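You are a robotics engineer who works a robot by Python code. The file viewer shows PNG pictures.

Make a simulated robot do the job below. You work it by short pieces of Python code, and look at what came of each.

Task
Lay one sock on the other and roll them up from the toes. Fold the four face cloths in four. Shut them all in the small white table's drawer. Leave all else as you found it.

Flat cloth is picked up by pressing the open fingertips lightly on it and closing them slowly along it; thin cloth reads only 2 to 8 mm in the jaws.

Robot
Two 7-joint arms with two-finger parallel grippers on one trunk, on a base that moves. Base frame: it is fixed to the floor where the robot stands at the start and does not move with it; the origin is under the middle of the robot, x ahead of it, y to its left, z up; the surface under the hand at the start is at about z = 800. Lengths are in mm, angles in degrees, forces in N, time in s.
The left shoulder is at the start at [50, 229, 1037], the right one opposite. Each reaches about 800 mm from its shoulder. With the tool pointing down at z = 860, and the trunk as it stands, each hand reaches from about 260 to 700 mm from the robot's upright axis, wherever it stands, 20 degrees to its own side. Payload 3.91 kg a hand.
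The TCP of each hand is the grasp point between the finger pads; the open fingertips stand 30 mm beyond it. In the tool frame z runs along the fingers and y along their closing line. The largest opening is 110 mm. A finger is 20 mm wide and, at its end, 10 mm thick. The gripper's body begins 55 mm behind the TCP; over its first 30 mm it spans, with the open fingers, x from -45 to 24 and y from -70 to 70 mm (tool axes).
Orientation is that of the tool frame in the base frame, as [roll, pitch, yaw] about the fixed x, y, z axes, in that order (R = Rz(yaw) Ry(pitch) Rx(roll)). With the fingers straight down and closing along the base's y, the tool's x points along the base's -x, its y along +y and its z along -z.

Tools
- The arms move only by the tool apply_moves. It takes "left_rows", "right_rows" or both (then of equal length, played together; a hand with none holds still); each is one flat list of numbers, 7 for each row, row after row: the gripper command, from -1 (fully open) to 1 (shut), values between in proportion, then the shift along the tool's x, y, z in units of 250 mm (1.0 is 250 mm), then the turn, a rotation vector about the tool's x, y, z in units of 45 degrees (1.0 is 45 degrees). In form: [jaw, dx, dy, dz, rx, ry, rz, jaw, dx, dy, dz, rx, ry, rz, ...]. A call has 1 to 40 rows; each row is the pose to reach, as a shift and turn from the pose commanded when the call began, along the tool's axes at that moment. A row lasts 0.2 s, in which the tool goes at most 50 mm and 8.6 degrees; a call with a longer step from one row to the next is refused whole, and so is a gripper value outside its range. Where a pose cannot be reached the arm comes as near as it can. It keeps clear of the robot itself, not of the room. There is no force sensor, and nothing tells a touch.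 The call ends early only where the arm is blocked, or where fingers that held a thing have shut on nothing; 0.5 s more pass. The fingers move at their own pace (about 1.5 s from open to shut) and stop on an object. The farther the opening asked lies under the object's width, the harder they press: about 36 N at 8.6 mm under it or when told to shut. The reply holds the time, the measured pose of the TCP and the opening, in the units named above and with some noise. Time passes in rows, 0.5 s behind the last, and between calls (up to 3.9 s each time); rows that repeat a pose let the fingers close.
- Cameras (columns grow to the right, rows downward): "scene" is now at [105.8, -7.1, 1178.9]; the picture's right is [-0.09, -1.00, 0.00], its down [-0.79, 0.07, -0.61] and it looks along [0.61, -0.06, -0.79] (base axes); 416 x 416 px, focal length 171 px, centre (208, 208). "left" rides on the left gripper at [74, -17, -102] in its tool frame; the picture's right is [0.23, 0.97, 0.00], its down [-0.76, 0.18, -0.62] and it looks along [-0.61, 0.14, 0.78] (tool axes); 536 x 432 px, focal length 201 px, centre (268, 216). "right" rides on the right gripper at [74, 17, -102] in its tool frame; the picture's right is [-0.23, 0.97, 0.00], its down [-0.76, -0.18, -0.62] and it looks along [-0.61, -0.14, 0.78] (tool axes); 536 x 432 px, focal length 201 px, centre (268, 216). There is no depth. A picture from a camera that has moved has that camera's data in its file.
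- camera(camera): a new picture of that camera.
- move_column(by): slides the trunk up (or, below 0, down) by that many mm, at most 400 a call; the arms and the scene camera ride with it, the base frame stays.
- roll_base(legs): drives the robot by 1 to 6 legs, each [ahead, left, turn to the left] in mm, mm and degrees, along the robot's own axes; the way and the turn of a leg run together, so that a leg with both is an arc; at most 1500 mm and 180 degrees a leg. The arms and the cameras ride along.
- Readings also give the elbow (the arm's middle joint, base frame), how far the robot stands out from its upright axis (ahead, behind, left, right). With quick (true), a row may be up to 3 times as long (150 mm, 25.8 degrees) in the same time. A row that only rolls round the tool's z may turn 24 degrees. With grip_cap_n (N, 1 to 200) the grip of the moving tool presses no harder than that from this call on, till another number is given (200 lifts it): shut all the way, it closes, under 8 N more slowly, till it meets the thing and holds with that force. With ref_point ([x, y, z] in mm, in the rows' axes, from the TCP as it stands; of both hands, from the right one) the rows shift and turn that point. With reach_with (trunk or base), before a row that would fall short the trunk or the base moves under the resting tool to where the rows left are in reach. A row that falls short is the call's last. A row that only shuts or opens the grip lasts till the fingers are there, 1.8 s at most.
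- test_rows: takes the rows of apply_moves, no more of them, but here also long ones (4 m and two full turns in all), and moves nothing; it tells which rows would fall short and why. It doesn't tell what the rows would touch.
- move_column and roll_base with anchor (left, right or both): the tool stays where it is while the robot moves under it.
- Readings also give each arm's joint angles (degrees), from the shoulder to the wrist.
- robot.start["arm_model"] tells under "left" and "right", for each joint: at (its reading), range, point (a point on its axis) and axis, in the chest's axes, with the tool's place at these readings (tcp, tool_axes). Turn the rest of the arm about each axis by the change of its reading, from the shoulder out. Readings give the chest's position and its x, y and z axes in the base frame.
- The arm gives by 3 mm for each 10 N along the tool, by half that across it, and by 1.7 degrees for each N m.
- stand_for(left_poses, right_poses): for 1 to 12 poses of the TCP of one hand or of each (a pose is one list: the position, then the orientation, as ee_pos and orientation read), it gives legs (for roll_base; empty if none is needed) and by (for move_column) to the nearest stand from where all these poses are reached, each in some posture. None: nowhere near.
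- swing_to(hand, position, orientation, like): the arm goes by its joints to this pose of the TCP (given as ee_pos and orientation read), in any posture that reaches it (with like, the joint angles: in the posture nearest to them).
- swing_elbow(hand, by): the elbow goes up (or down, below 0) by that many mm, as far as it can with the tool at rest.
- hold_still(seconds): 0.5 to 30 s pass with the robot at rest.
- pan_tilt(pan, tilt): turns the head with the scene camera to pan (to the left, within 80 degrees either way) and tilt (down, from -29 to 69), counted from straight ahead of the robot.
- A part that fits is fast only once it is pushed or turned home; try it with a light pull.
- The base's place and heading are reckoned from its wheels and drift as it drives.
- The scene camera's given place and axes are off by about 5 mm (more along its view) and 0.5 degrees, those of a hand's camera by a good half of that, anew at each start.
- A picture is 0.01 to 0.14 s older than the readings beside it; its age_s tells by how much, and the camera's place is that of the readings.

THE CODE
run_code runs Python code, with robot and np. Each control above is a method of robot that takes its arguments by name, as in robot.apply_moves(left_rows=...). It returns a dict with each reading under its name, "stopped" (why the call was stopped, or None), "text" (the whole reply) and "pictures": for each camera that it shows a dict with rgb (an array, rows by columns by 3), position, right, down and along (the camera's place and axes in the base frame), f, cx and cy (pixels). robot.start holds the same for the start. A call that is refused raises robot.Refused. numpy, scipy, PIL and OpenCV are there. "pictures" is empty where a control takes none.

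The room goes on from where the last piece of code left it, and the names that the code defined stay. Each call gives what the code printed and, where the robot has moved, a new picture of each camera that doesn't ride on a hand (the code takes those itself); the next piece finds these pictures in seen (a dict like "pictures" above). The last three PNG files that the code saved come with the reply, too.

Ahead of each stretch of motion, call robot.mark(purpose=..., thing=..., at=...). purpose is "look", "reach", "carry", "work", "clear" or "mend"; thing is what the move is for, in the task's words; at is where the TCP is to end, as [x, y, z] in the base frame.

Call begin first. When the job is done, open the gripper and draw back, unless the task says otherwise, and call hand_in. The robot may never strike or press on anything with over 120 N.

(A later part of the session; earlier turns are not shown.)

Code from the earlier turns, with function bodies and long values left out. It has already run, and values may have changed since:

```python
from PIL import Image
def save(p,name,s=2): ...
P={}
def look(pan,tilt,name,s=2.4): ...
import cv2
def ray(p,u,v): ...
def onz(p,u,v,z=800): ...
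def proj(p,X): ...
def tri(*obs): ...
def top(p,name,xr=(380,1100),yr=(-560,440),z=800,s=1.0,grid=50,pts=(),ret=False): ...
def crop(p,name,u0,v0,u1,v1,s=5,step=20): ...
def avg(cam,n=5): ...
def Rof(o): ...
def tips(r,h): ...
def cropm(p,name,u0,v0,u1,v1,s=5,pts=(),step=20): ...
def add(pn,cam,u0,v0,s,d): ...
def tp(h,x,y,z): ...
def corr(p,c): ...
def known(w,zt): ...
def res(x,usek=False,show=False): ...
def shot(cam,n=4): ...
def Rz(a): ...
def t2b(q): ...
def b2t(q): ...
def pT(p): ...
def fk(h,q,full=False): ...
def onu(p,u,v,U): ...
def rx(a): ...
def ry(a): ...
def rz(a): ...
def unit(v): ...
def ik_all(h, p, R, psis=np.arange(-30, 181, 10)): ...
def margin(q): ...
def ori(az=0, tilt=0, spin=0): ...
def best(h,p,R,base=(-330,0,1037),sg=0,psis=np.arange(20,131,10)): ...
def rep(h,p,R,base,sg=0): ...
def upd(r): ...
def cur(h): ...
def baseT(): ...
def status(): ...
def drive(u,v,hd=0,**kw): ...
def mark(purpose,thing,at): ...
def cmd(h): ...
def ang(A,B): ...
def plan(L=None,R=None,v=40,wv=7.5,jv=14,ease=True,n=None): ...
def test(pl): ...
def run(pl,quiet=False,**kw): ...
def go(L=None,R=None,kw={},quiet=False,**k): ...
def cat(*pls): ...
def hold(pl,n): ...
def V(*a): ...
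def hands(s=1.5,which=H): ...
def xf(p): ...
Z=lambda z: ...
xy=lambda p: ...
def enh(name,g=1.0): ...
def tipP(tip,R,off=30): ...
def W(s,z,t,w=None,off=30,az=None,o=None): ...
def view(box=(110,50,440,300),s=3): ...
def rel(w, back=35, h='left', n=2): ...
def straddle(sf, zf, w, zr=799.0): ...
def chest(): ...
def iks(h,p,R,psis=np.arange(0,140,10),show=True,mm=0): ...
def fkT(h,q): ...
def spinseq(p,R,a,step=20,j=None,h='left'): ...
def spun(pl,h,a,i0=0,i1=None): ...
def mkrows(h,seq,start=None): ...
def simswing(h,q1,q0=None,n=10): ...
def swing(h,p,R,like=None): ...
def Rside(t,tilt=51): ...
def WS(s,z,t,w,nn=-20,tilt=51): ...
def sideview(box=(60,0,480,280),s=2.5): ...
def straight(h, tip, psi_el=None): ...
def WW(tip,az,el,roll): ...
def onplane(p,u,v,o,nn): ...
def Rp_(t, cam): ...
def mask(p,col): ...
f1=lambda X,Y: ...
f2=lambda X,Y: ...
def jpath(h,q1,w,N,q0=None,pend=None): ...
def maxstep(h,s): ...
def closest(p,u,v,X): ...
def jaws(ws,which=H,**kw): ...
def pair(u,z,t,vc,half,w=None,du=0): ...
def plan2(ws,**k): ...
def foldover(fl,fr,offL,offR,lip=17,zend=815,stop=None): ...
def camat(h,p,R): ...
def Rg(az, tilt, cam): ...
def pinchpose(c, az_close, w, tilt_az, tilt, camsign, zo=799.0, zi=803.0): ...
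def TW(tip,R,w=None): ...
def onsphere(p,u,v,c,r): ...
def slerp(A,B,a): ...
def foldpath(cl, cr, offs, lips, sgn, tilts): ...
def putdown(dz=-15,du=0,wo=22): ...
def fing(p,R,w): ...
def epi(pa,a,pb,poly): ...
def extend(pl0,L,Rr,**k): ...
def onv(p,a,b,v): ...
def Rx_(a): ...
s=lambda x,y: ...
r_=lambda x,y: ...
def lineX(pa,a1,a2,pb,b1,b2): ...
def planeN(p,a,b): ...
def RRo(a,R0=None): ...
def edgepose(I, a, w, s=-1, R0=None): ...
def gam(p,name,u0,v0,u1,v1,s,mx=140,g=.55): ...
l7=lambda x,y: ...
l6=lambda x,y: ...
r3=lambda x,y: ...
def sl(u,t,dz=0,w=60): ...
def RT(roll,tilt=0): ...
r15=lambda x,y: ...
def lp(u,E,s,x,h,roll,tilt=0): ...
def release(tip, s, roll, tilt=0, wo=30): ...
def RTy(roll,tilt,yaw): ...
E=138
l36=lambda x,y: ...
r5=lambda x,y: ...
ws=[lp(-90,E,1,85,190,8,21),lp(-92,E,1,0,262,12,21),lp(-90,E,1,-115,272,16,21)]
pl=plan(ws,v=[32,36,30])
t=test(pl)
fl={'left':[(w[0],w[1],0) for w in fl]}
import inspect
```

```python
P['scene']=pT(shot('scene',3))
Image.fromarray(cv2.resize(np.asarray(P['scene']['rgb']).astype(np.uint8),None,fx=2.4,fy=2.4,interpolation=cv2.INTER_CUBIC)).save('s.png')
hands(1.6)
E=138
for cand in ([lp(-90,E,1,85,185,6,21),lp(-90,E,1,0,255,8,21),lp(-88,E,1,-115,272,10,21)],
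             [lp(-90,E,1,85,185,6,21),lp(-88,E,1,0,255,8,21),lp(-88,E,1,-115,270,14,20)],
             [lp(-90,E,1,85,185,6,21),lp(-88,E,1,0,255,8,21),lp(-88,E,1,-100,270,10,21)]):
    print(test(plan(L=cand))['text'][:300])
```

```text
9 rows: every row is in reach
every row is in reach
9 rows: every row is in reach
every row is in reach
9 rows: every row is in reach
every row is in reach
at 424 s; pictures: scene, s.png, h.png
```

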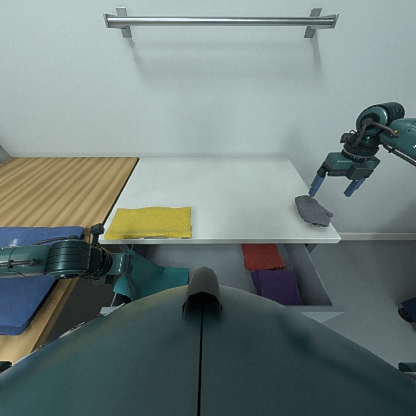

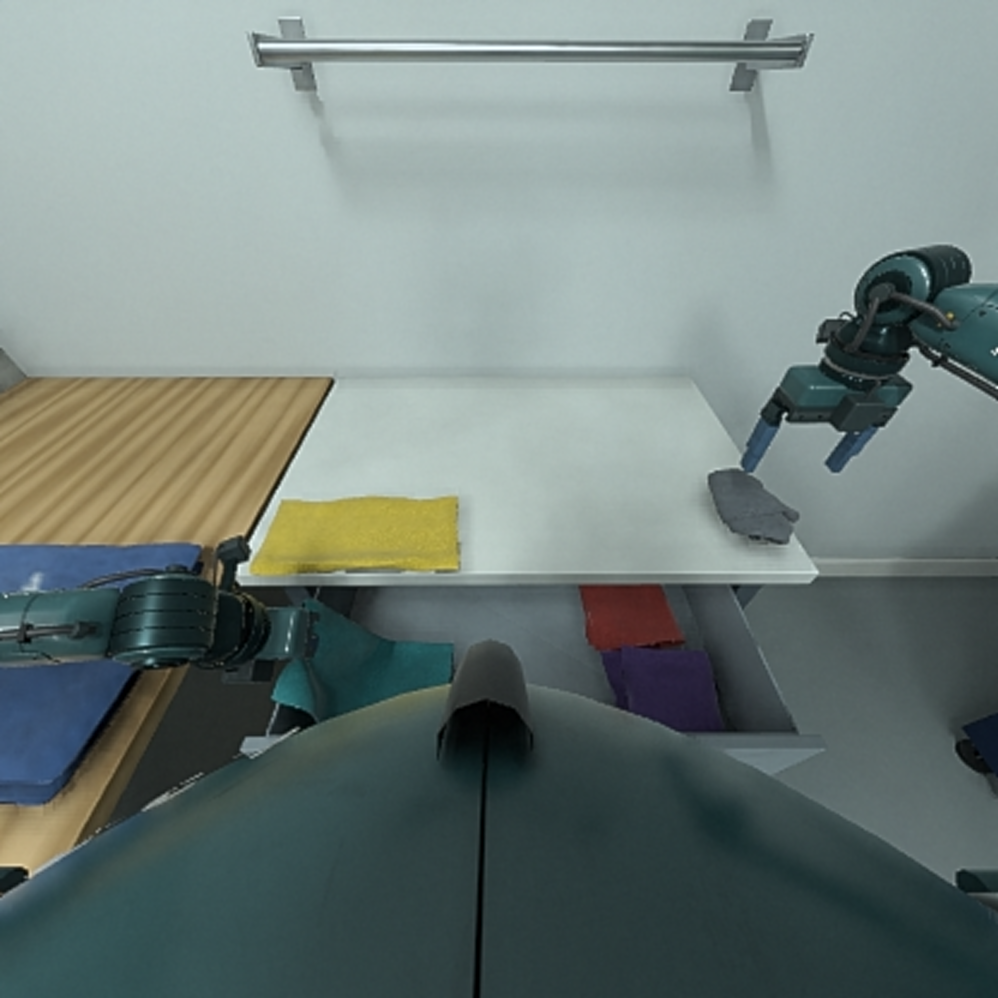

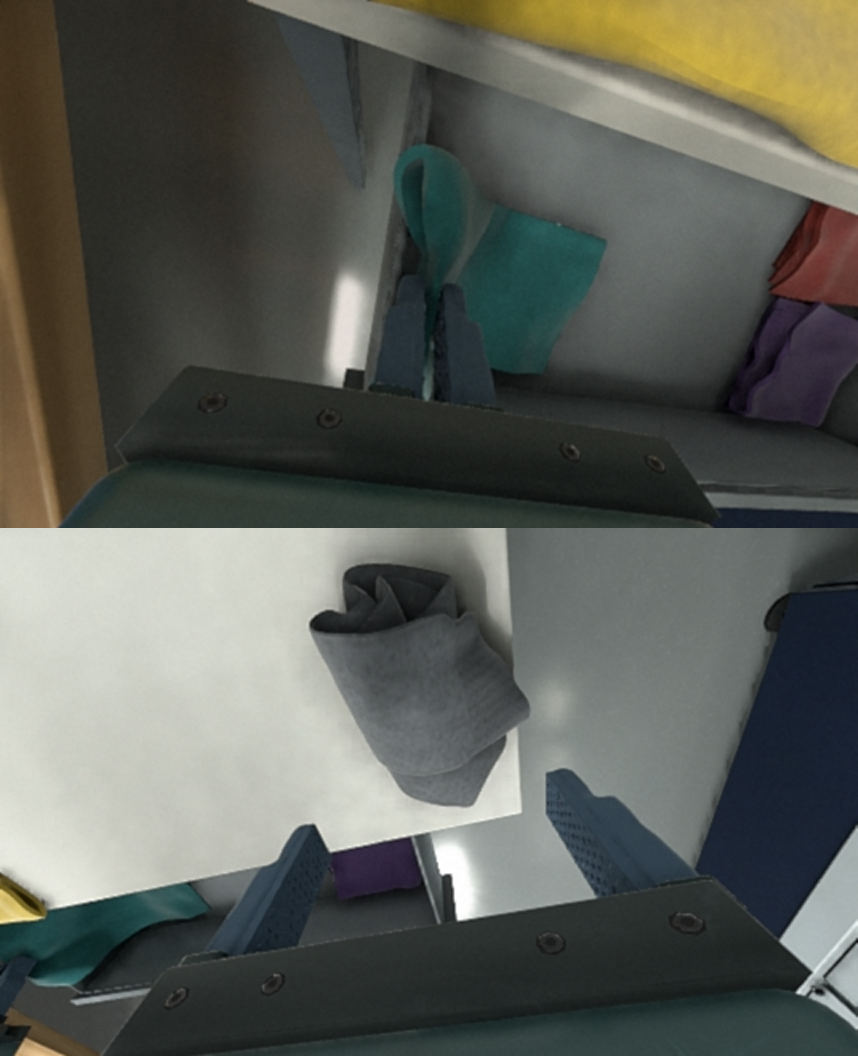

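```python
P['left']=pT(shot('left',8));P['right']=pT(shot('right',8))
gam(P['left'],'a.png',240,80,420,260,5,160,.6)
gam(P['right'],'b.png',0,210,160,320,6,160,.6)
```

```text
at 424 s; pictures: a.png, b.png
```

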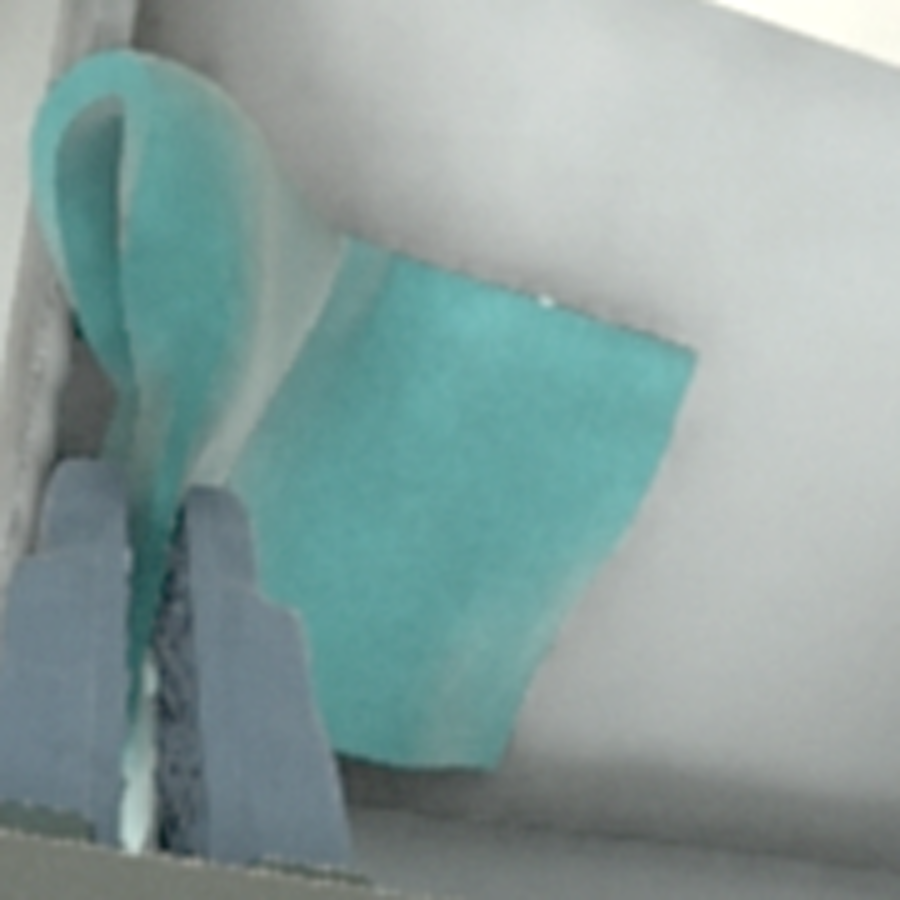

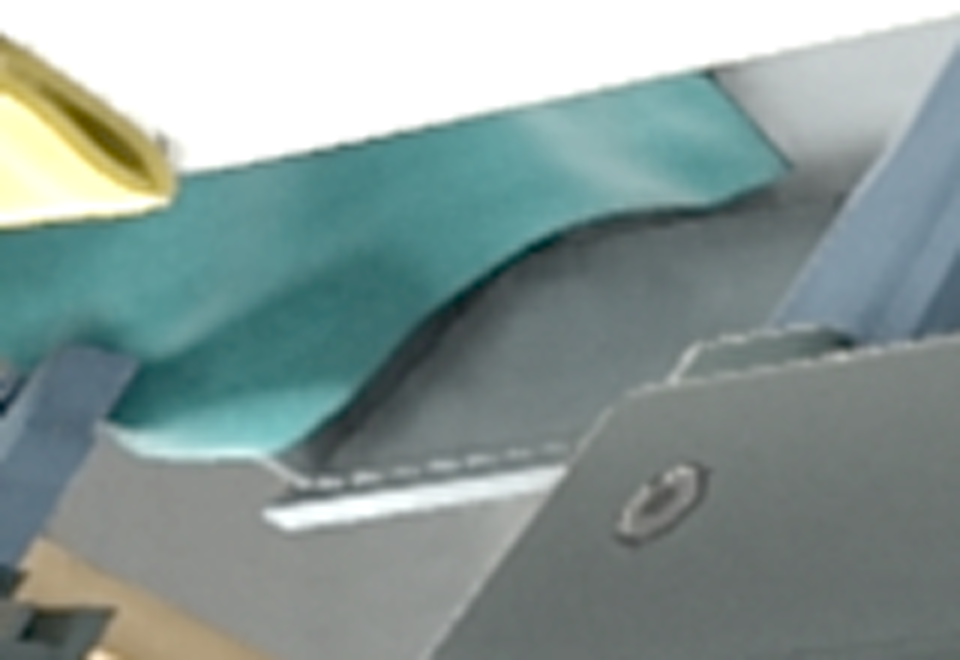

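```python
mark('mend','teal face cloth',(-88,23,925))
go(L=[lp(-90,E,1,85,185,6,21),lp(-90,E,1,0,255,8,21),lp(-88,E,1,-115,272,10,21)])
P['scene']=pT(shot('scene',3))
P['left']=pT(shot('left',8));P['right']=pT(shot('right',8))
gam(P['left'],'a.png',180,60,420,300,4,160,.6)
gam(P['right'],'b.png',0,150,240,330,4,200,.6)
```

```text
left [-98.6  27.5 925.5] err [ 0.1 -0.4 -0.1] 0.3deg w 6.7 q [ 92  18 -96 129  65 -83 -65]
at 430 s; pictures: scene, a.png, b.png
```

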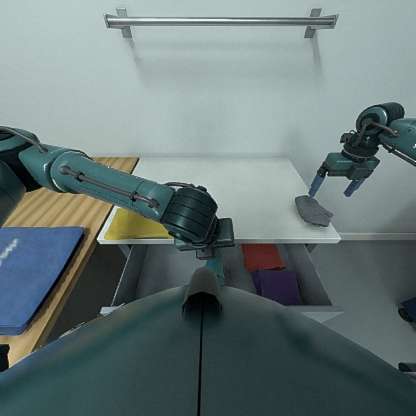

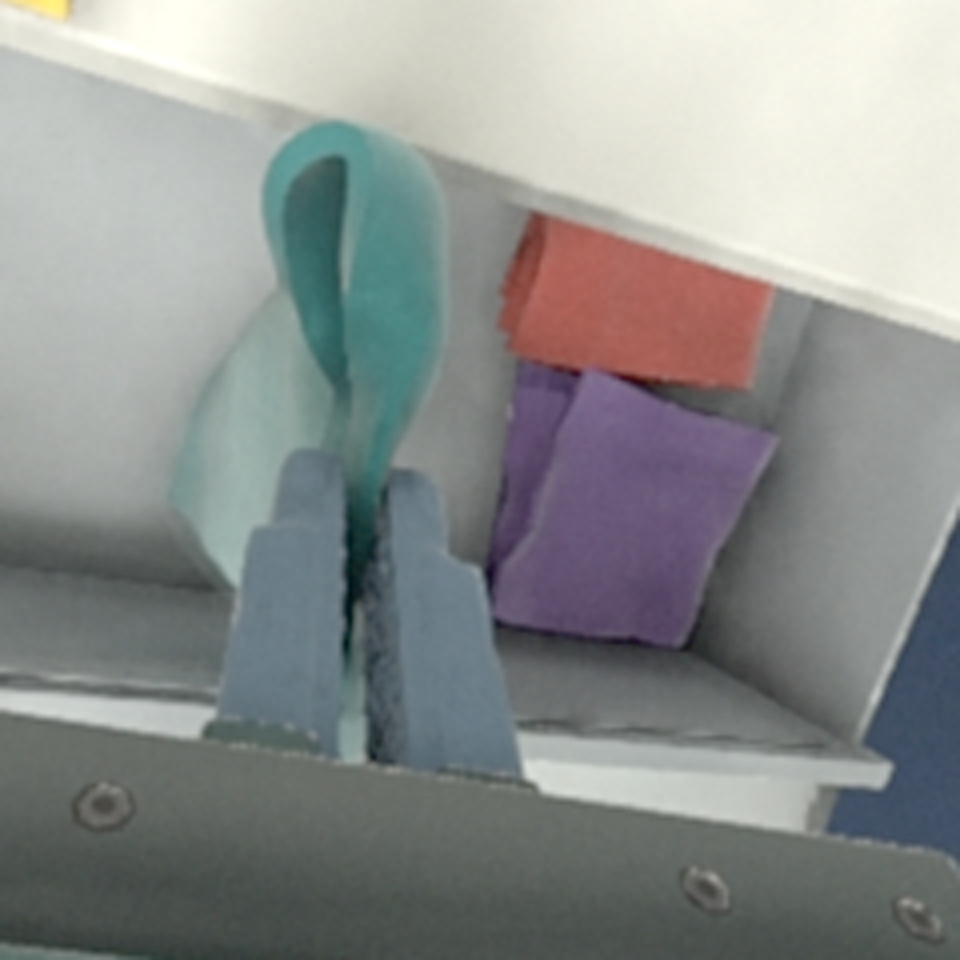

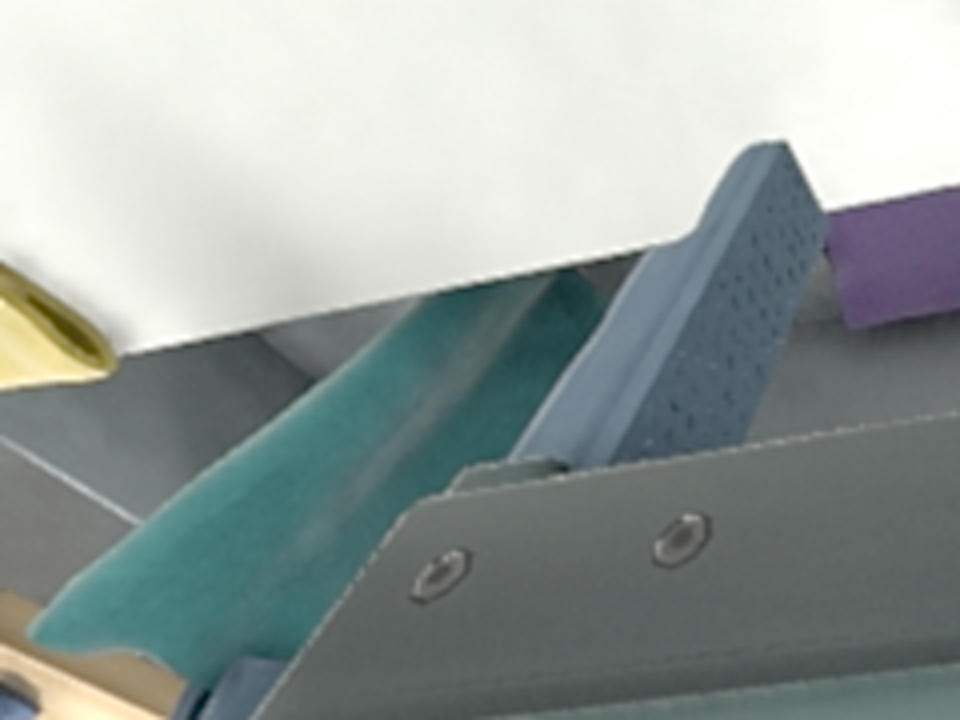

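```python
P['scene']=pT(shot('scene',8))
gam(P['scene'],'a.png',160,220,270,310,9,170,.6)
for px in [(280,290),(200,380),(170,490),(230,590),(440,300),(420,480)]:
    q=(180+px[0]/4,60+px[1]/4)
    print(px,[np.round(onz(P['left'],q,z)) for z in (640,680)])
print(P['left']['position'],P['scene']['position'],P['right']['position'])
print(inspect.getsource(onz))
```

```text
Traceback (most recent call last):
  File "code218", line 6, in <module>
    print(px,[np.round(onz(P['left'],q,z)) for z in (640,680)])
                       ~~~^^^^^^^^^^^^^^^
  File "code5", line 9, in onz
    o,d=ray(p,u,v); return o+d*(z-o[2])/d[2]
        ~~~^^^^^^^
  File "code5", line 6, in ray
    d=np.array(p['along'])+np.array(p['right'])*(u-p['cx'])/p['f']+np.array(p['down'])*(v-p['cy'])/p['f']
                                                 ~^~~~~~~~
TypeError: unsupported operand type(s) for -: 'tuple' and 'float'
at 430 s; pictures: a.png
```

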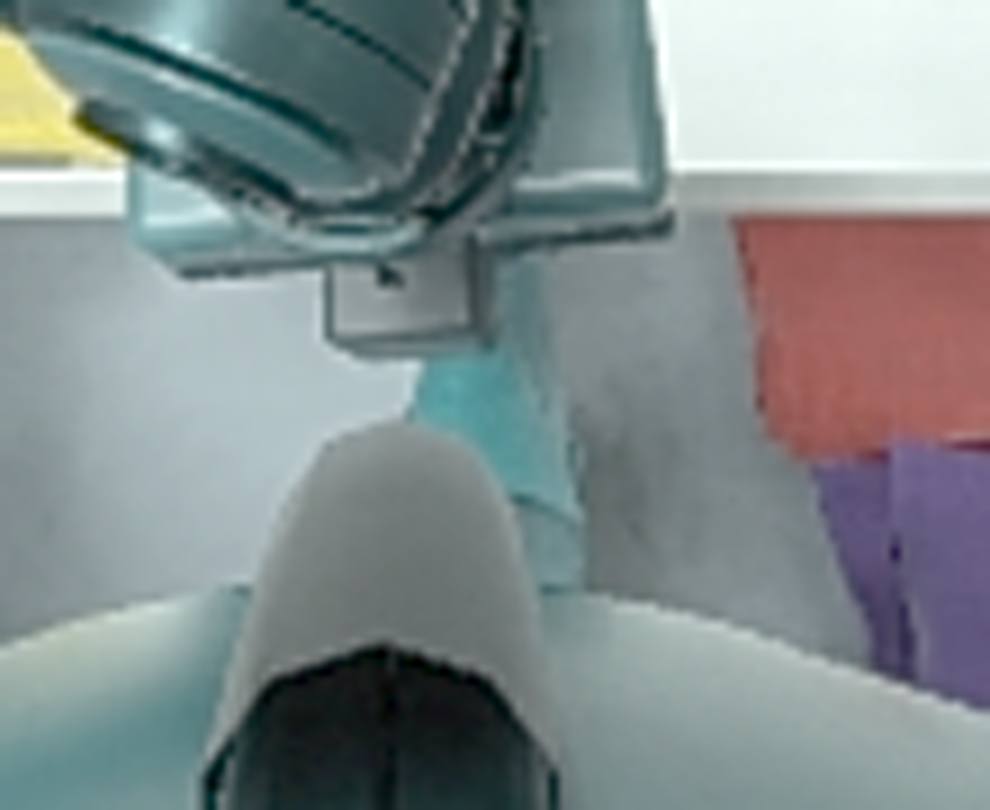

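```python
for px in [(280,290),(200,380),(170,490),(230,590),(440,300),(420,480)]:
    q=(180+px[0]/4,60+px[1]/4)
    print(px,[np.round(onz(P['left'],*q,z)) for z in (640,680,720)])
print(P['left']['position'],P['scene']['position'],P['right']['position'])
for px in [(580,520),(585,585),(540,270),(420,380),(510,495)]:
    q=(160+px[0]/9,220+px[1]/9)
    print('sc',px,[np.round(onz(P['scene'],*q,z)) for z in (640,700,800,880)])
for px in [(30,635),(420,295),(565,270),(610,310),(190,685)]:
    q=(0+px[0]/4,150+px[1]/4)
    print('r',px,[np.round(onv(P['right'],*q,v)) for v in (-20,10,30)])
```

```text
(280, 290) [array([-36.,   4., 640.]), array([-39.,  10., 680.]), array([-42.,  16., 720.])]
(200, 380) [array([-83.,  34., 640.]), array([-82.,  37., 680.]), array([-80.,  40., 720.])]
(170, 490) [array([-137.,   40.,  640.]), array([-130.,   43.,  680.]), array([-123.,   45.,  720.])]
(230, 590) [array([-184.,    3.,  640.]), array([-172.,    9.,  680.]), array([-161.,   16.,  720.])]
(440, 300) [array([-23., -74., 640.]), array([-27., -60., 680.]), array([-31., -46., 720.])]
(420, 480) [array([-110.,  -86.,  640.]), array([-106.,  -70.,  680.]), array([-102.,  -55.,  720.])]
[ -66.6   66.1 1041.9] [-327.    34.  1273.8] [ 144.7 -362.1 1050.6]
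sc (580, 520) [array([-65., -30., 640.]), array([-90., -24., 700.]), array([-131.,  -14.,  800.]), array([-164.,   -5.,  880.])]
sc (585, 585) [array([-91., -30., 640.]), array([-114.,  -24.,  700.]), array([-151.,  -14.,  800.]), array([-181.,   -6.,  880.])]
sc (540, 270) [array([ 51., -19., 640.]), array([ 15., -14., 700.]), array([-44.,  -6., 800.]), array([-92.,   1., 880.])]
sc (420, 380) [array([ -3.,  37., 640.]), array([-34.,  36., 700.]), array([-85.,  36., 800.]), array([-126.,   36.,  880.])]
sc (510, 495) [array([-55.,  -1., 640.]), array([-81.,   2., 700.]), array([-124.,    8.,  800.]), array([-158.,   12.,  880.])]
r (30, 635) [array([ -8., -20., 935.]), array([-22.,  10., 925.]), array([-31.,  30., 918.])]
r (420, 295) [array([-21., -20., 772.]), array([-35.,  10., 747.]), array([-45.,  30., 731.])]
r (565, 270) [array([-69., -20., 696.]), array([-87.,  10., 665.]), array([-100.,   30.,  644.])]
r (610, 310) [array([-107.,  -20.,  688.]), array([-129.,   10.,  657.]), array([-143.,   30.,  636.])]
r (190, 685) [array([-54., -20., 929.]), array([-72.,  10., 919.]), array([-83.,  30., 912.])]
at 430 s; pictures: none, as the robot has not moved
```

```python
E=138
fl={'left':[(*lp(-88,E,1,x,h,r,21)[:2],0) for x,h,r in [(-25,240,16),(66,192,17),(124,152,12),(138,138,6),(138,138,6)]]}
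mark('mend','teal face cloth',(-98,279,792))
run(fl,quick=True)
P['left']=pT(shot('left',8));P['right']=pT(shot('right',8))
gam(P['left'],'a.png',240,80,420,260,5,160,.6)
gam(P['right'],'b.png',0,210,160,320,6,160,.6)
```

```text
left [-98.7 278.9 792.3] err [ 0.  -0.   0.4] 0.3deg w 6.4 q [  80   71 -118  136   37  -57  -96]
at 432 s; pictures: scene, a.png, b.png
```

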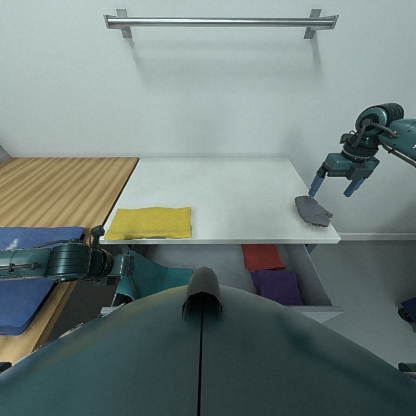

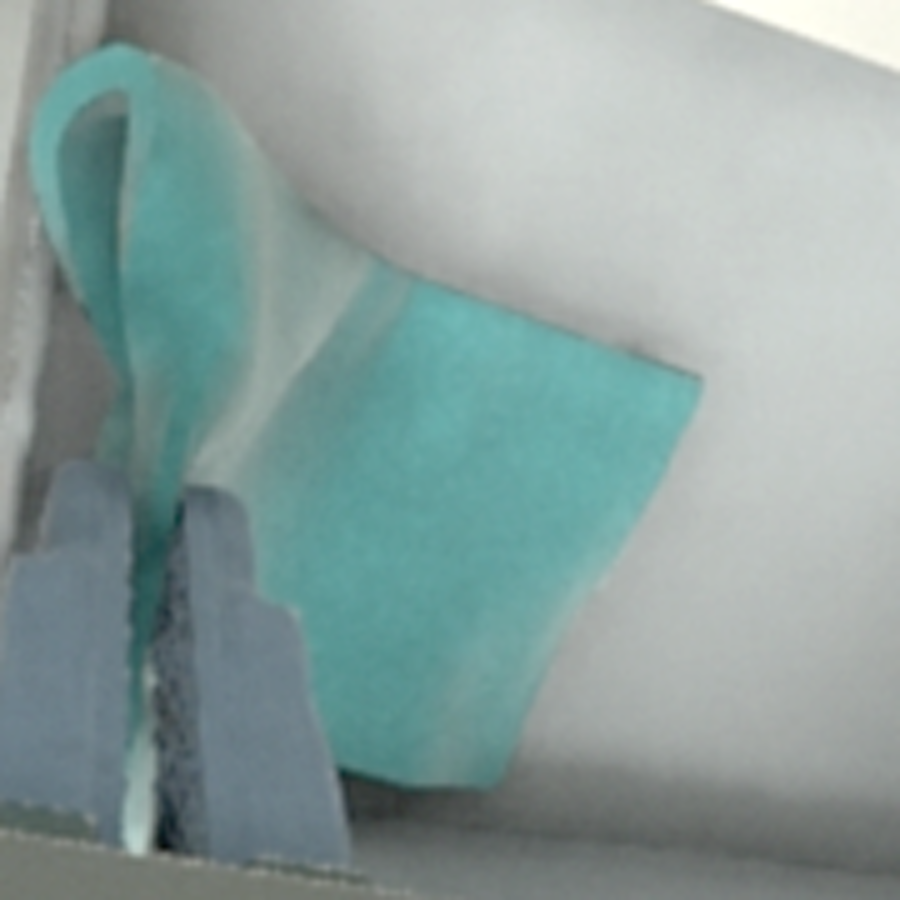

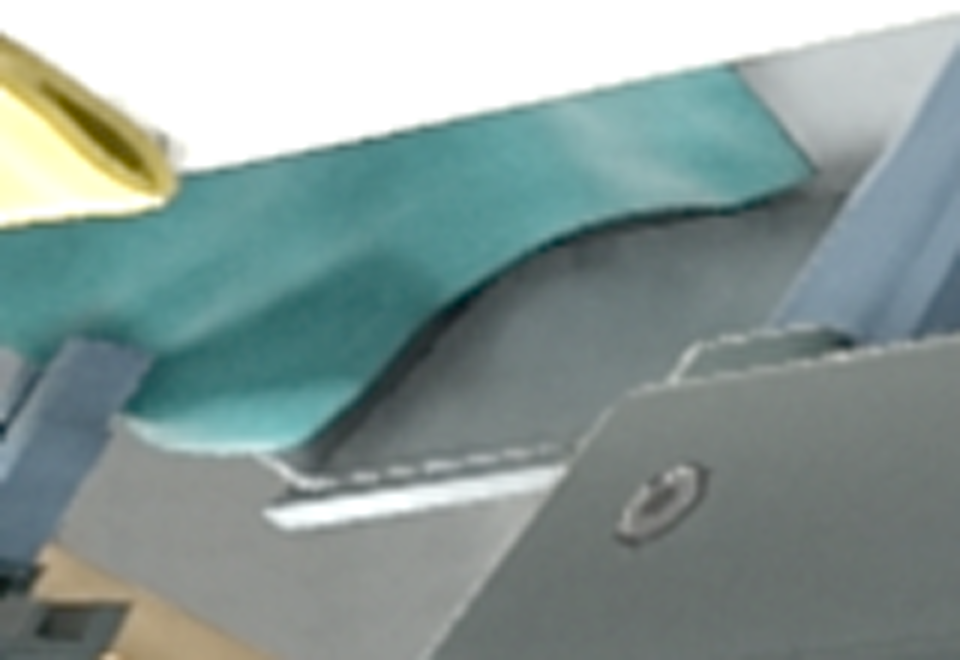

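```python
E=20
L1=[lp(-90,138,1,100,175,4,21),lp(-90,138,1,45,235,-2,21),lp(-88,E,-1,-115,274,10,21)]
pl=plan(L=L1)
t=test(pl)['text'];print(t[:200])
L2=[lp(-88,E,-1,-40,250,14,21),lp(-88,E,-1,40,208,17,21),lp(-88,E,-1,105,165,14,21),lp(-88,E,-1,134,138,6,21),lp(-88,E,-1,104,110,-10,20),lp(-88,E,-1,70,82,-20,20),lp(-88,E,-1,44,50,-27,20),lp(-88,E,-1,27,25,-30,20)]
t2=test(plan(L=L1+L2))['text'];print(t2[:300])
if 'every row' in t and 'every row' in t2:
    mark('mend','teal face cloth',L1[-1][0])
    run(pl)
    P['scene']=pT(shot('scene',8));P['left']=pT(shot('left',8));P['right']=pT(shot('right',8))
    gam(P['left'],'a.png',180,60,420,300,4,160,.6)
    gam(P['right'],'b.png',0,150,240,330,4,200,.6)
    gam(P['scene'],'c.png',120,220,230,310,9,170,.6)
```

```text
7 rows: every row is in reach
every row is in reach
19 rows: every row is in reach
every row is in reach
left [-98.7 130.6 928.2] err [0.1 0.5 0.6] 0.4deg w 6.2 q [  97   27 -100  135   72  -96  -74]
at 438 s; pictures: scene, a.png, b.png, c.png
```

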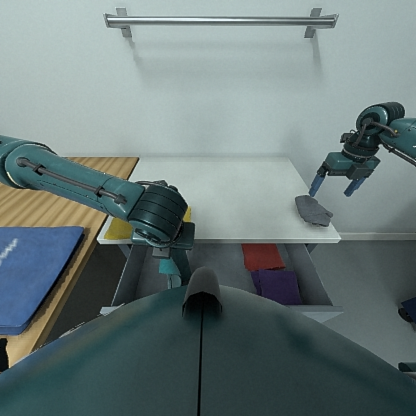

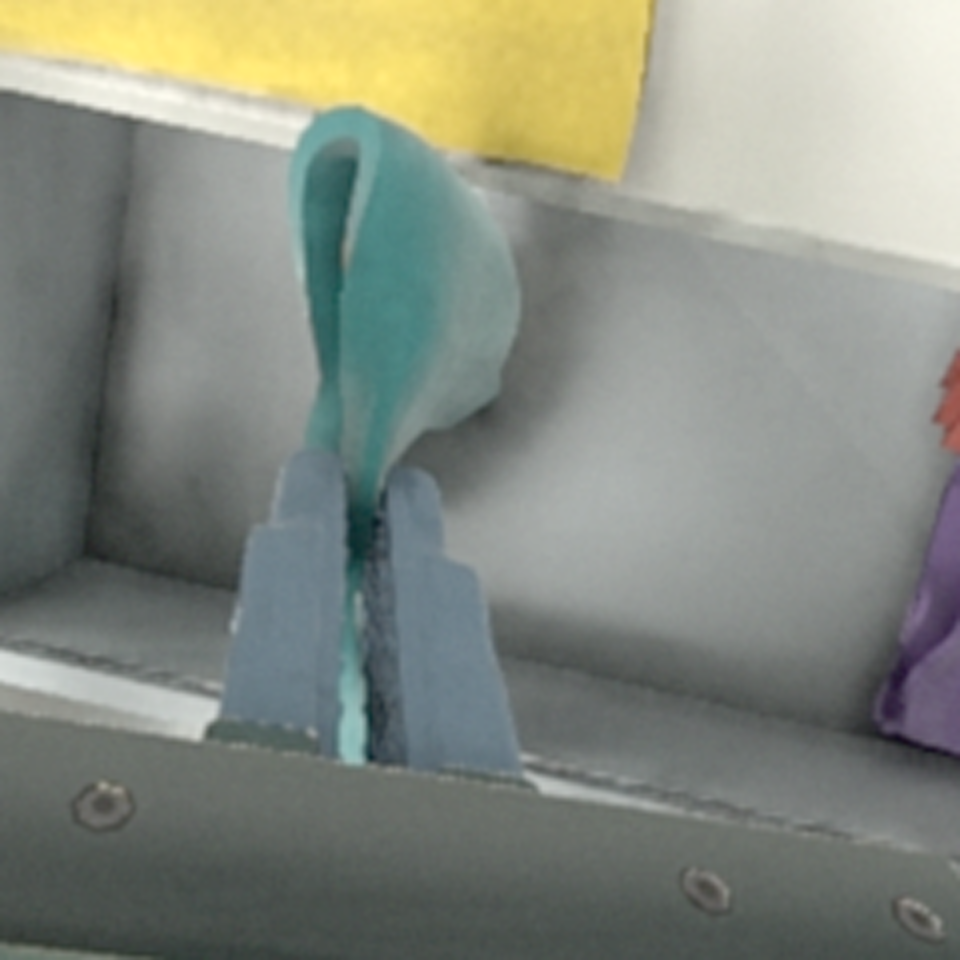

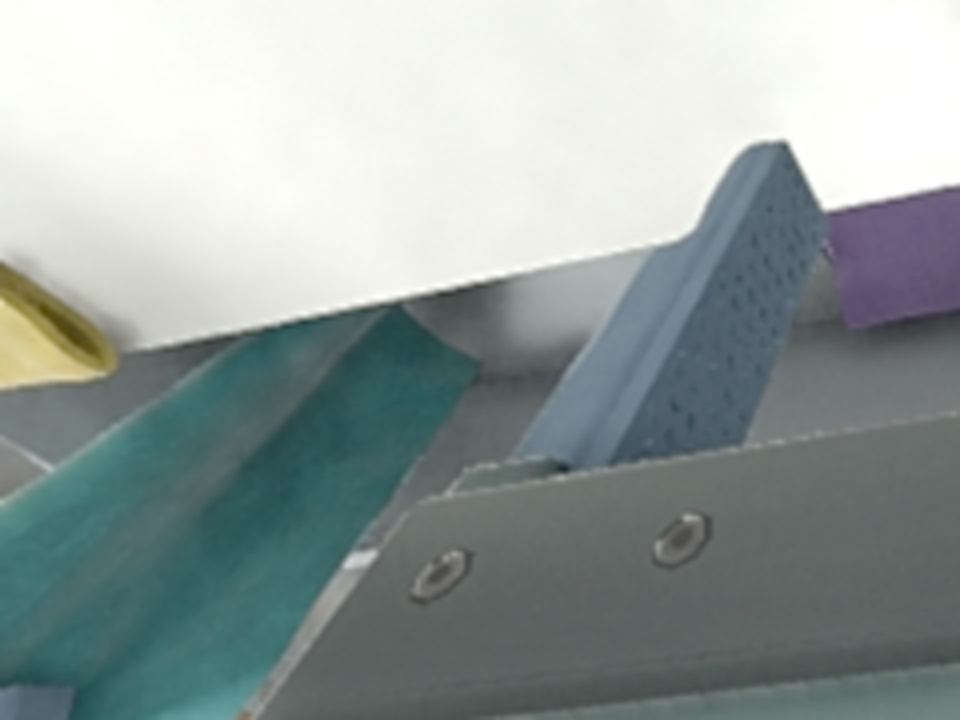

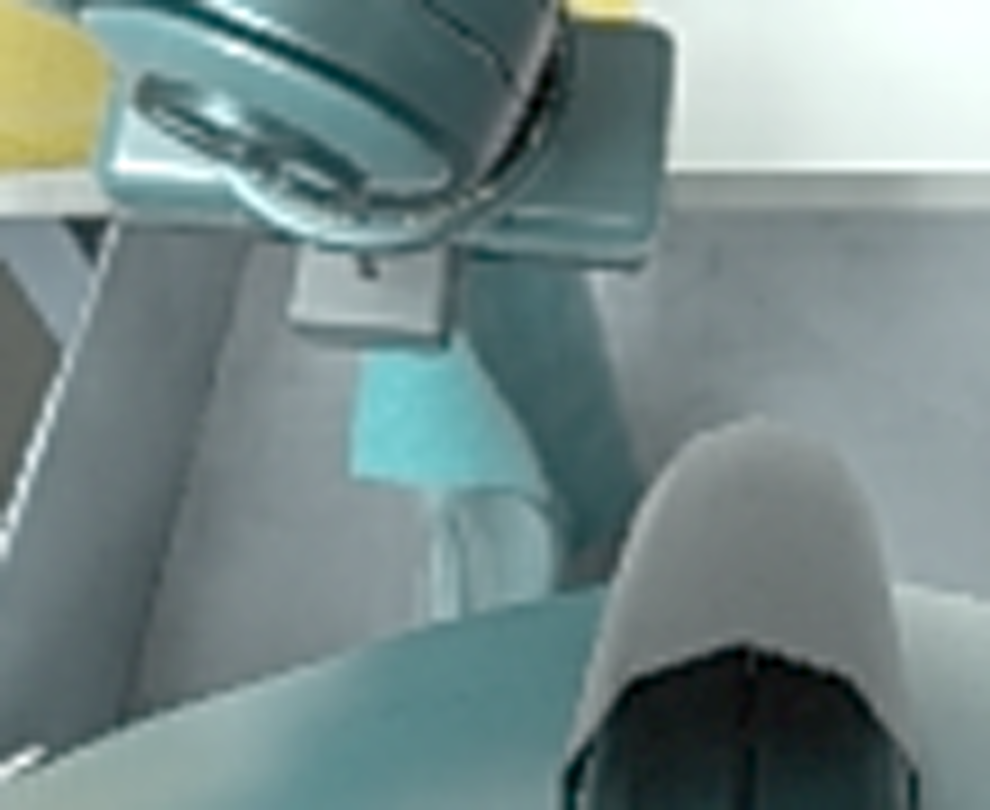

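```python
for px in [(470,190),(520,300),(497,400),(430,430)]:
    q=(180+px[0]/4,60+px[1]/4)
    print(px,[np.round(onz(P['left'],*q,z)) for z in (640,680,720,800)])
for px in [(395,305),(478,370),(400,490)]:
    q=(0+px[0]/4,150+px[1]/4)
    print('r',px,[np.round(onv(P['right'],*q,v)) for v in (60,90,120,150)])
for px in [(352,470),(550,505),(440,610),(555,580),(590,270),(645,480),(570,565)]:
    q=(120+px[0]/9,220+px[1]/9)
    print('sc',px,[np.round(onz(P['scene'],*q,z)) for z in (640,700,800,880)])
```

```text
(470, 190) [array([ 23., 130., 640.]), array([ 15., 129., 680.]), array([  6., 129., 720.]), array([-12., 129., 800.])]
(520, 300) [array([-17.,  95., 640.]), array([-22.,  98., 680.]), array([-27., 101., 720.]), array([-37., 108., 800.])]
(497, 400) [array([-63.,  94., 640.]), array([-63.,  97., 680.]), array([-64., 100., 720.]), array([-65., 107., 800.])]
(430, 430) [array([-84., 122., 640.]), array([-82., 122., 680.]), array([-81., 123., 720.]), array([-77., 124., 800.])]
r (395, 305) [array([-54.,  60., 721.]), array([-68.,  90., 698.]), array([-82., 120., 674.]), array([-96., 150., 651.])]
r (478, 370) [array([-114.,   60.,  714.]), array([-132.,   90.,  690.]), array([-151.,  120.,  666.]), array([-169.,  150.,  642.])]
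r (400, 490) [array([-121.,   60.,  793.]), array([-140.,   90.,  775.]), array([-159.,  120.,  757.]), array([-178.,  150.,  738.])]
sc (352, 470) [array([-44., 217., 640.]), array([-71., 199., 700.]), array([-116.,  170.,  800.]), array([-151.,  147.,  880.])]
sc (550, 505) [array([-59., 132., 640.]), array([-85., 122., 700.]), array([-127.,  107.,  800.]), array([-161.,   95.,  880.])]
sc (440, 610) [array([-101.,  171.,  640.]), array([-122.,  158.,  700.]), array([-158.,  136.,  800.]), array([-187.,  119.,  880.])]
sc (555, 580) [array([-90., 126., 640.]), array([-112.,  118.,  700.]), array([-150.,  103.,  800.]), array([-180.,   91.,  880.])]
sc (590, 270) [array([ 51., 125., 640.]), array([ 15., 116., 700.]), array([-45., 102., 800.]), array([-92.,  90., 880.])]
sc (645, 480) [array([-49.,  93., 640.]), array([-75.,  87., 700.]), array([-119.,   78.,  800.]), array([-154.,   71.,  880.])]
sc (570, 565) [array([-84., 121., 640.]), array([-107.,  113.,  700.]), array([-145.,   99.,  800.]), array([-176.,   88.,  880.])]
at 438 s; pictures: none, as the robot has not moved
```

```python
E=20
L2=[lp(-89,E,-1,-50,254,19,21),lp(-88,E,-1,35,212,21,21),lp(-88,E,-1,105,166,15,21),lp(-88,E,-1,134,138,6,21)]
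mark('work','teal face cloth',L2[-1][0])
go(L=L2,v=46)
P['scene']=pT(shot('scene',8));P['left']=pT(shot('left',8));P['right']=pT(shot('right',8))
gam(P['left'],'a.png',120,60,360,280,4,160,.6)
gam(P['right'],'b.png',20,150,260,330,4,200,.6)
gam(P['scene'],'c.png',160,220,290,310,7,170,.6)
```

```text
left [ -99.  -117.1  792.4] err [-0.2 -0.1  0.5] 0.3deg w 5.9 q [  79  -20 -110   84   63  -86  -71]
at 440 s; pictures: scene, a.png, b.png, c.png
```

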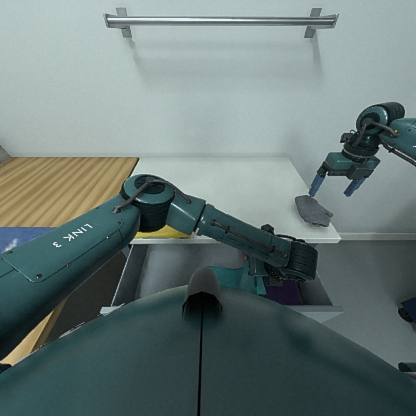

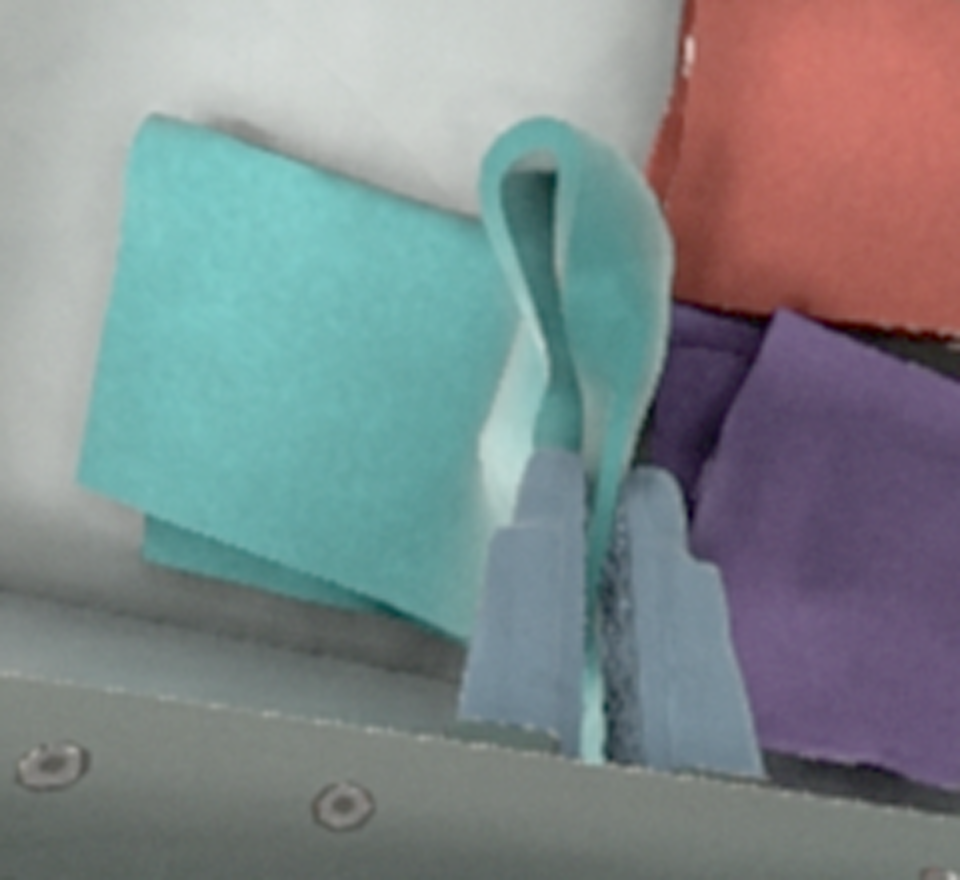

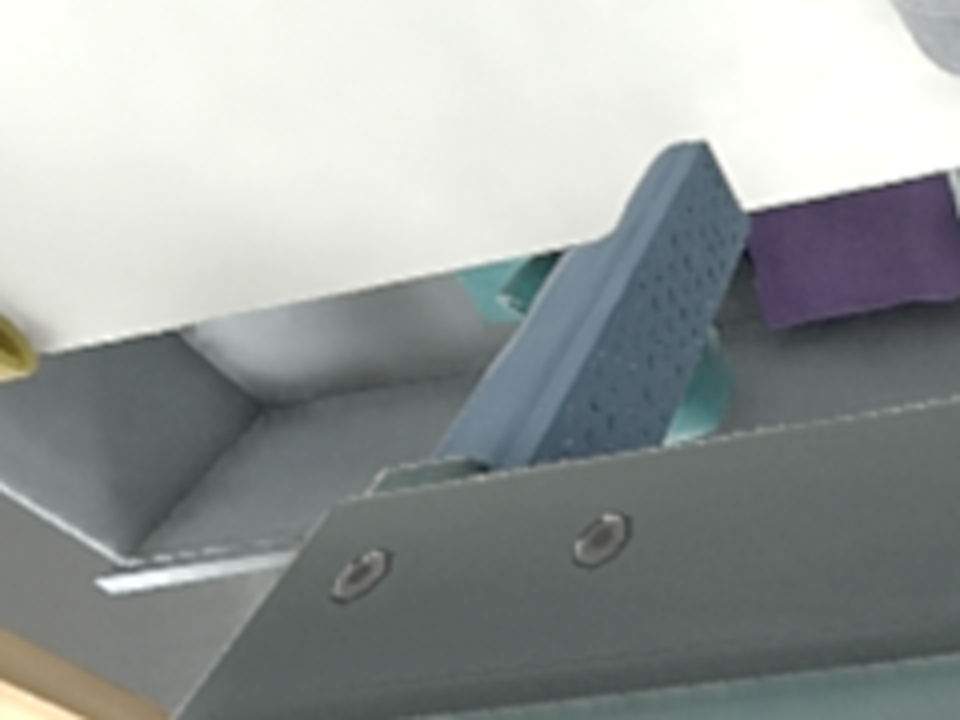

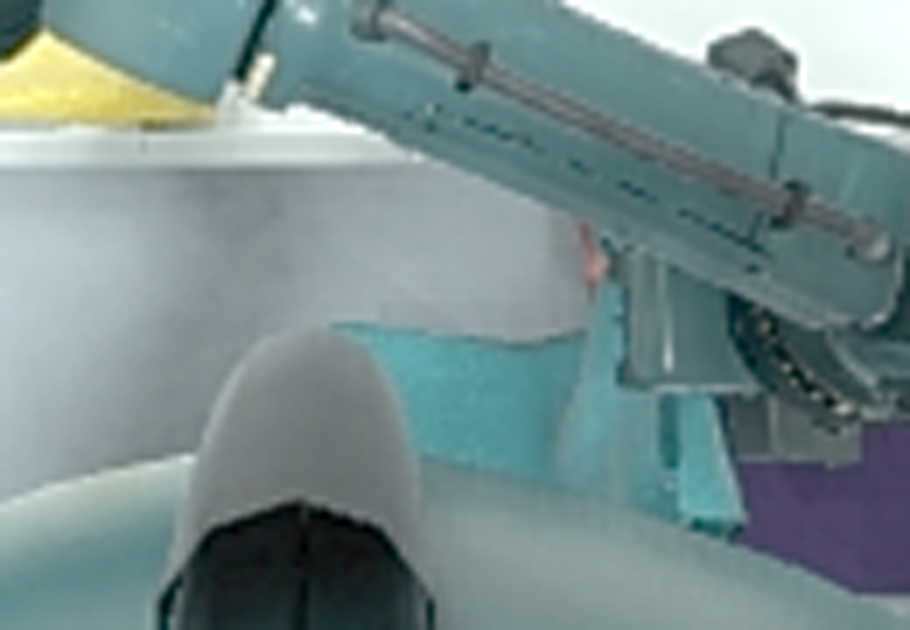

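```python
for px,z in [((150,115),642),((78,482),636),((145,555),631),((470,640),636),((480,215),642),((145,515),631)]:
    q=(120+px[0]/4,60+px[1]/4)
    print(px,np.round(onz(P['left'],*q,z)))
# top end: far tube end
for px in [(540,118)]:
    q=(120+px[0]/4,60+px[1]/4)
    print([np.round(onz(P['left'],*q,z)) for z in (770,785,800,815)])
print(tri((P['left'],120+540/4,60+118/4),(P['right'],20+500/4,150+297/4)))
print([np.round(onz(P['scene'],160+740/7,220+525/7,z)) for z in (730,750,770)])
```

```text
(150, 115) [-21.  41. 642.]
(78, 482) [-139.   63.  636.]
(145, 555) [-162.   41.  631.]
(470, 640) [-166.  -81.  636.]
(480, 215) [-27. -61. 642.]
(145, 515) [-147.   42.  631.]
[array([-30., -92., 770.]), array([-33., -94., 785.]), array([-37., -97., 800.]), array([-41., -99., 815.])]
(array([-33.2, -94.9, 778.6]), [1.8, 1.8])
[array([-154., -140.,  730.]), array([-161., -133.,  750.]), array([-167., -127.,  770.])]
at 440 s; pictures: none, as the robot has not moved
```

```python
Em=48
L3=[lp(-85,Em,-1,132,128,-3,21),lp(-84,Em,-1,104,110,-11,20),lp(-83,Em,-1,70,82,-20,20),lp(-82,Em,-1,46,52,-27,19),lp(-82,Em,-1,33,36,-29,19)]
pl=plan(L=L3,v=30);print(test(pl)['text'][:100])
mark('work','teal face cloth',L3[-1][0])
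run(pl)
P['scene']=pT(shot('scene',8));P['left']=pT(shot('left',8));P['right']=pT(shot('right',8))
gam(P['left'],'a.png',130,20,470,280,3,160,.6)
gam(P['right'],'b.png',20,150,260,330,4,200,.6)
```

```text
8 rows: every row is in reach
every row is in reach
left [-92.4  28.6 686.6] err [-0.6 -0.2 -0.2] 0.2deg w 5.3 q [  64   24 -119  108   16  -44  -54]
at 442 s; pictures: scene, a.png, b.png
```

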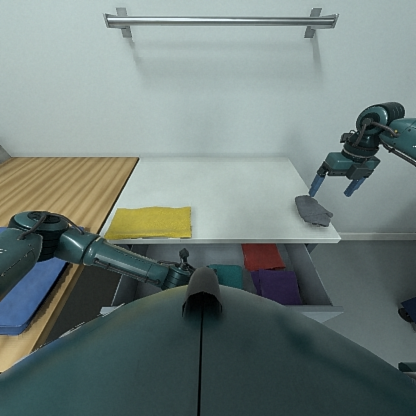

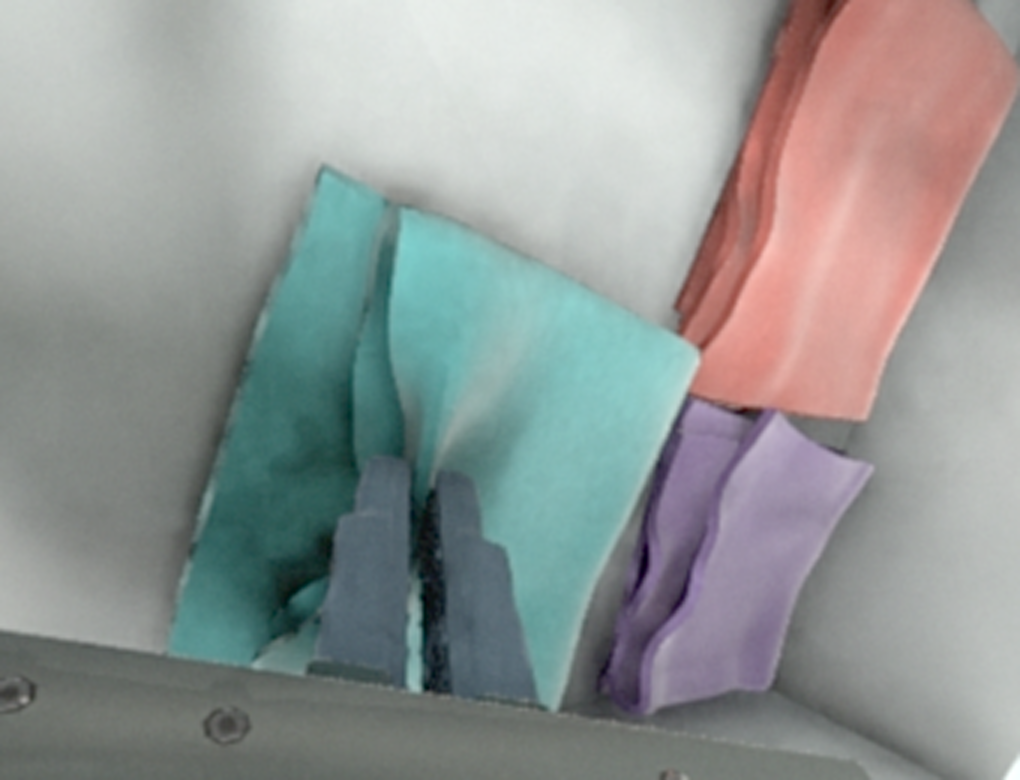

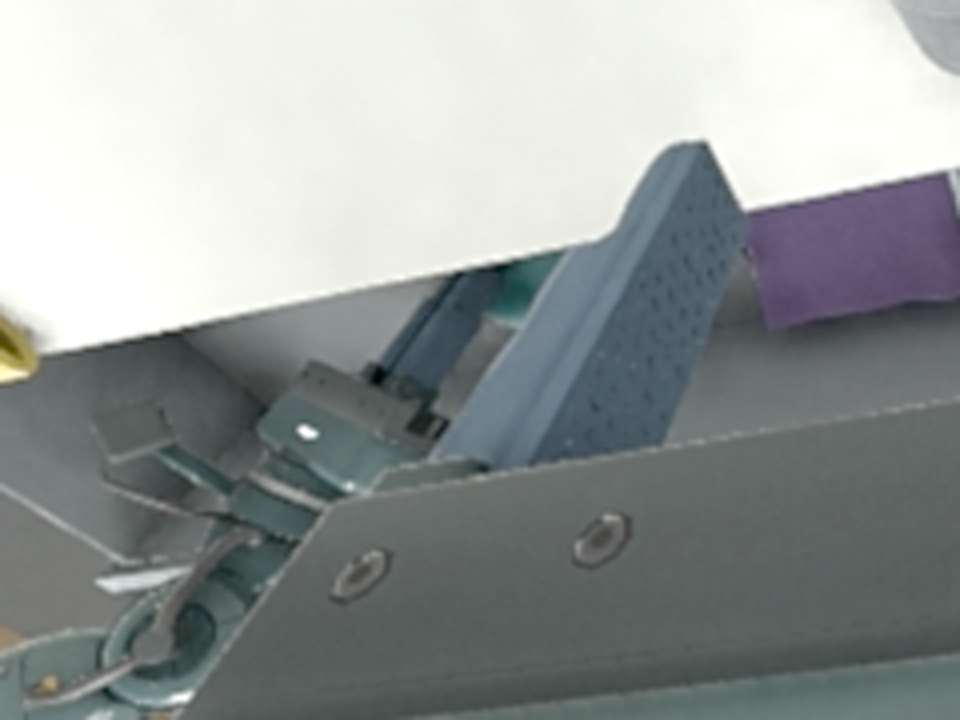

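```python
print(P['left']['position'])
for px,zs in [((322,168),(636,642)),((397,208),(650,660,670)),((353,400),(650,660,670)),((255,660),(640,650,660,670)),((290,605),(640,650,660)),((170,650),(636,)),((698,352),(645,655)),((555,708),(645,655))]:
    q=(130+px[0]/3,20+px[1]/3)
    print(px,[np.round(onz(P['left'],*q,z)) for z in zs])
gam(P['left'],'a.png',170,130,330,270,6,110,.6)
gam(P['scene'],'c.png',160,220,290,310,7,170,.6)
```

```text
[-56.1 102.4 782.8]
(322, 168) [array([-17.,  41., 636.]), array([-19.,  44., 642.])]
(397, 208) [array([-22.,  29., 650.]), array([-25.,  35., 660.]), array([-28.,  40., 670.])]
(353, 400) [array([-64.,  31., 650.]), array([-63.,  37., 660.]), array([-63.,  42., 670.])]
(255, 660) [array([-138.,   42.,  640.]), array([-132.,   46.,  650.]), array([-126.,   51.,  660.]), array([-121.,   55.,  670.])]
(290, 605) [array([-121.,   34.,  640.]), array([-117.,   39.,  650.]), array([-112.,   44.,  660.])]
(170, 650) [array([-135.,   64.,  636.])]
(698, 352) [array([ -26., -101.,  645.]), array([-28., -87., 655.])]
(555, 708) [array([-169.,  -88.,  645.]), array([-161.,  -75.,  655.])]
at 442 s; pictures: a.png, c.png
```

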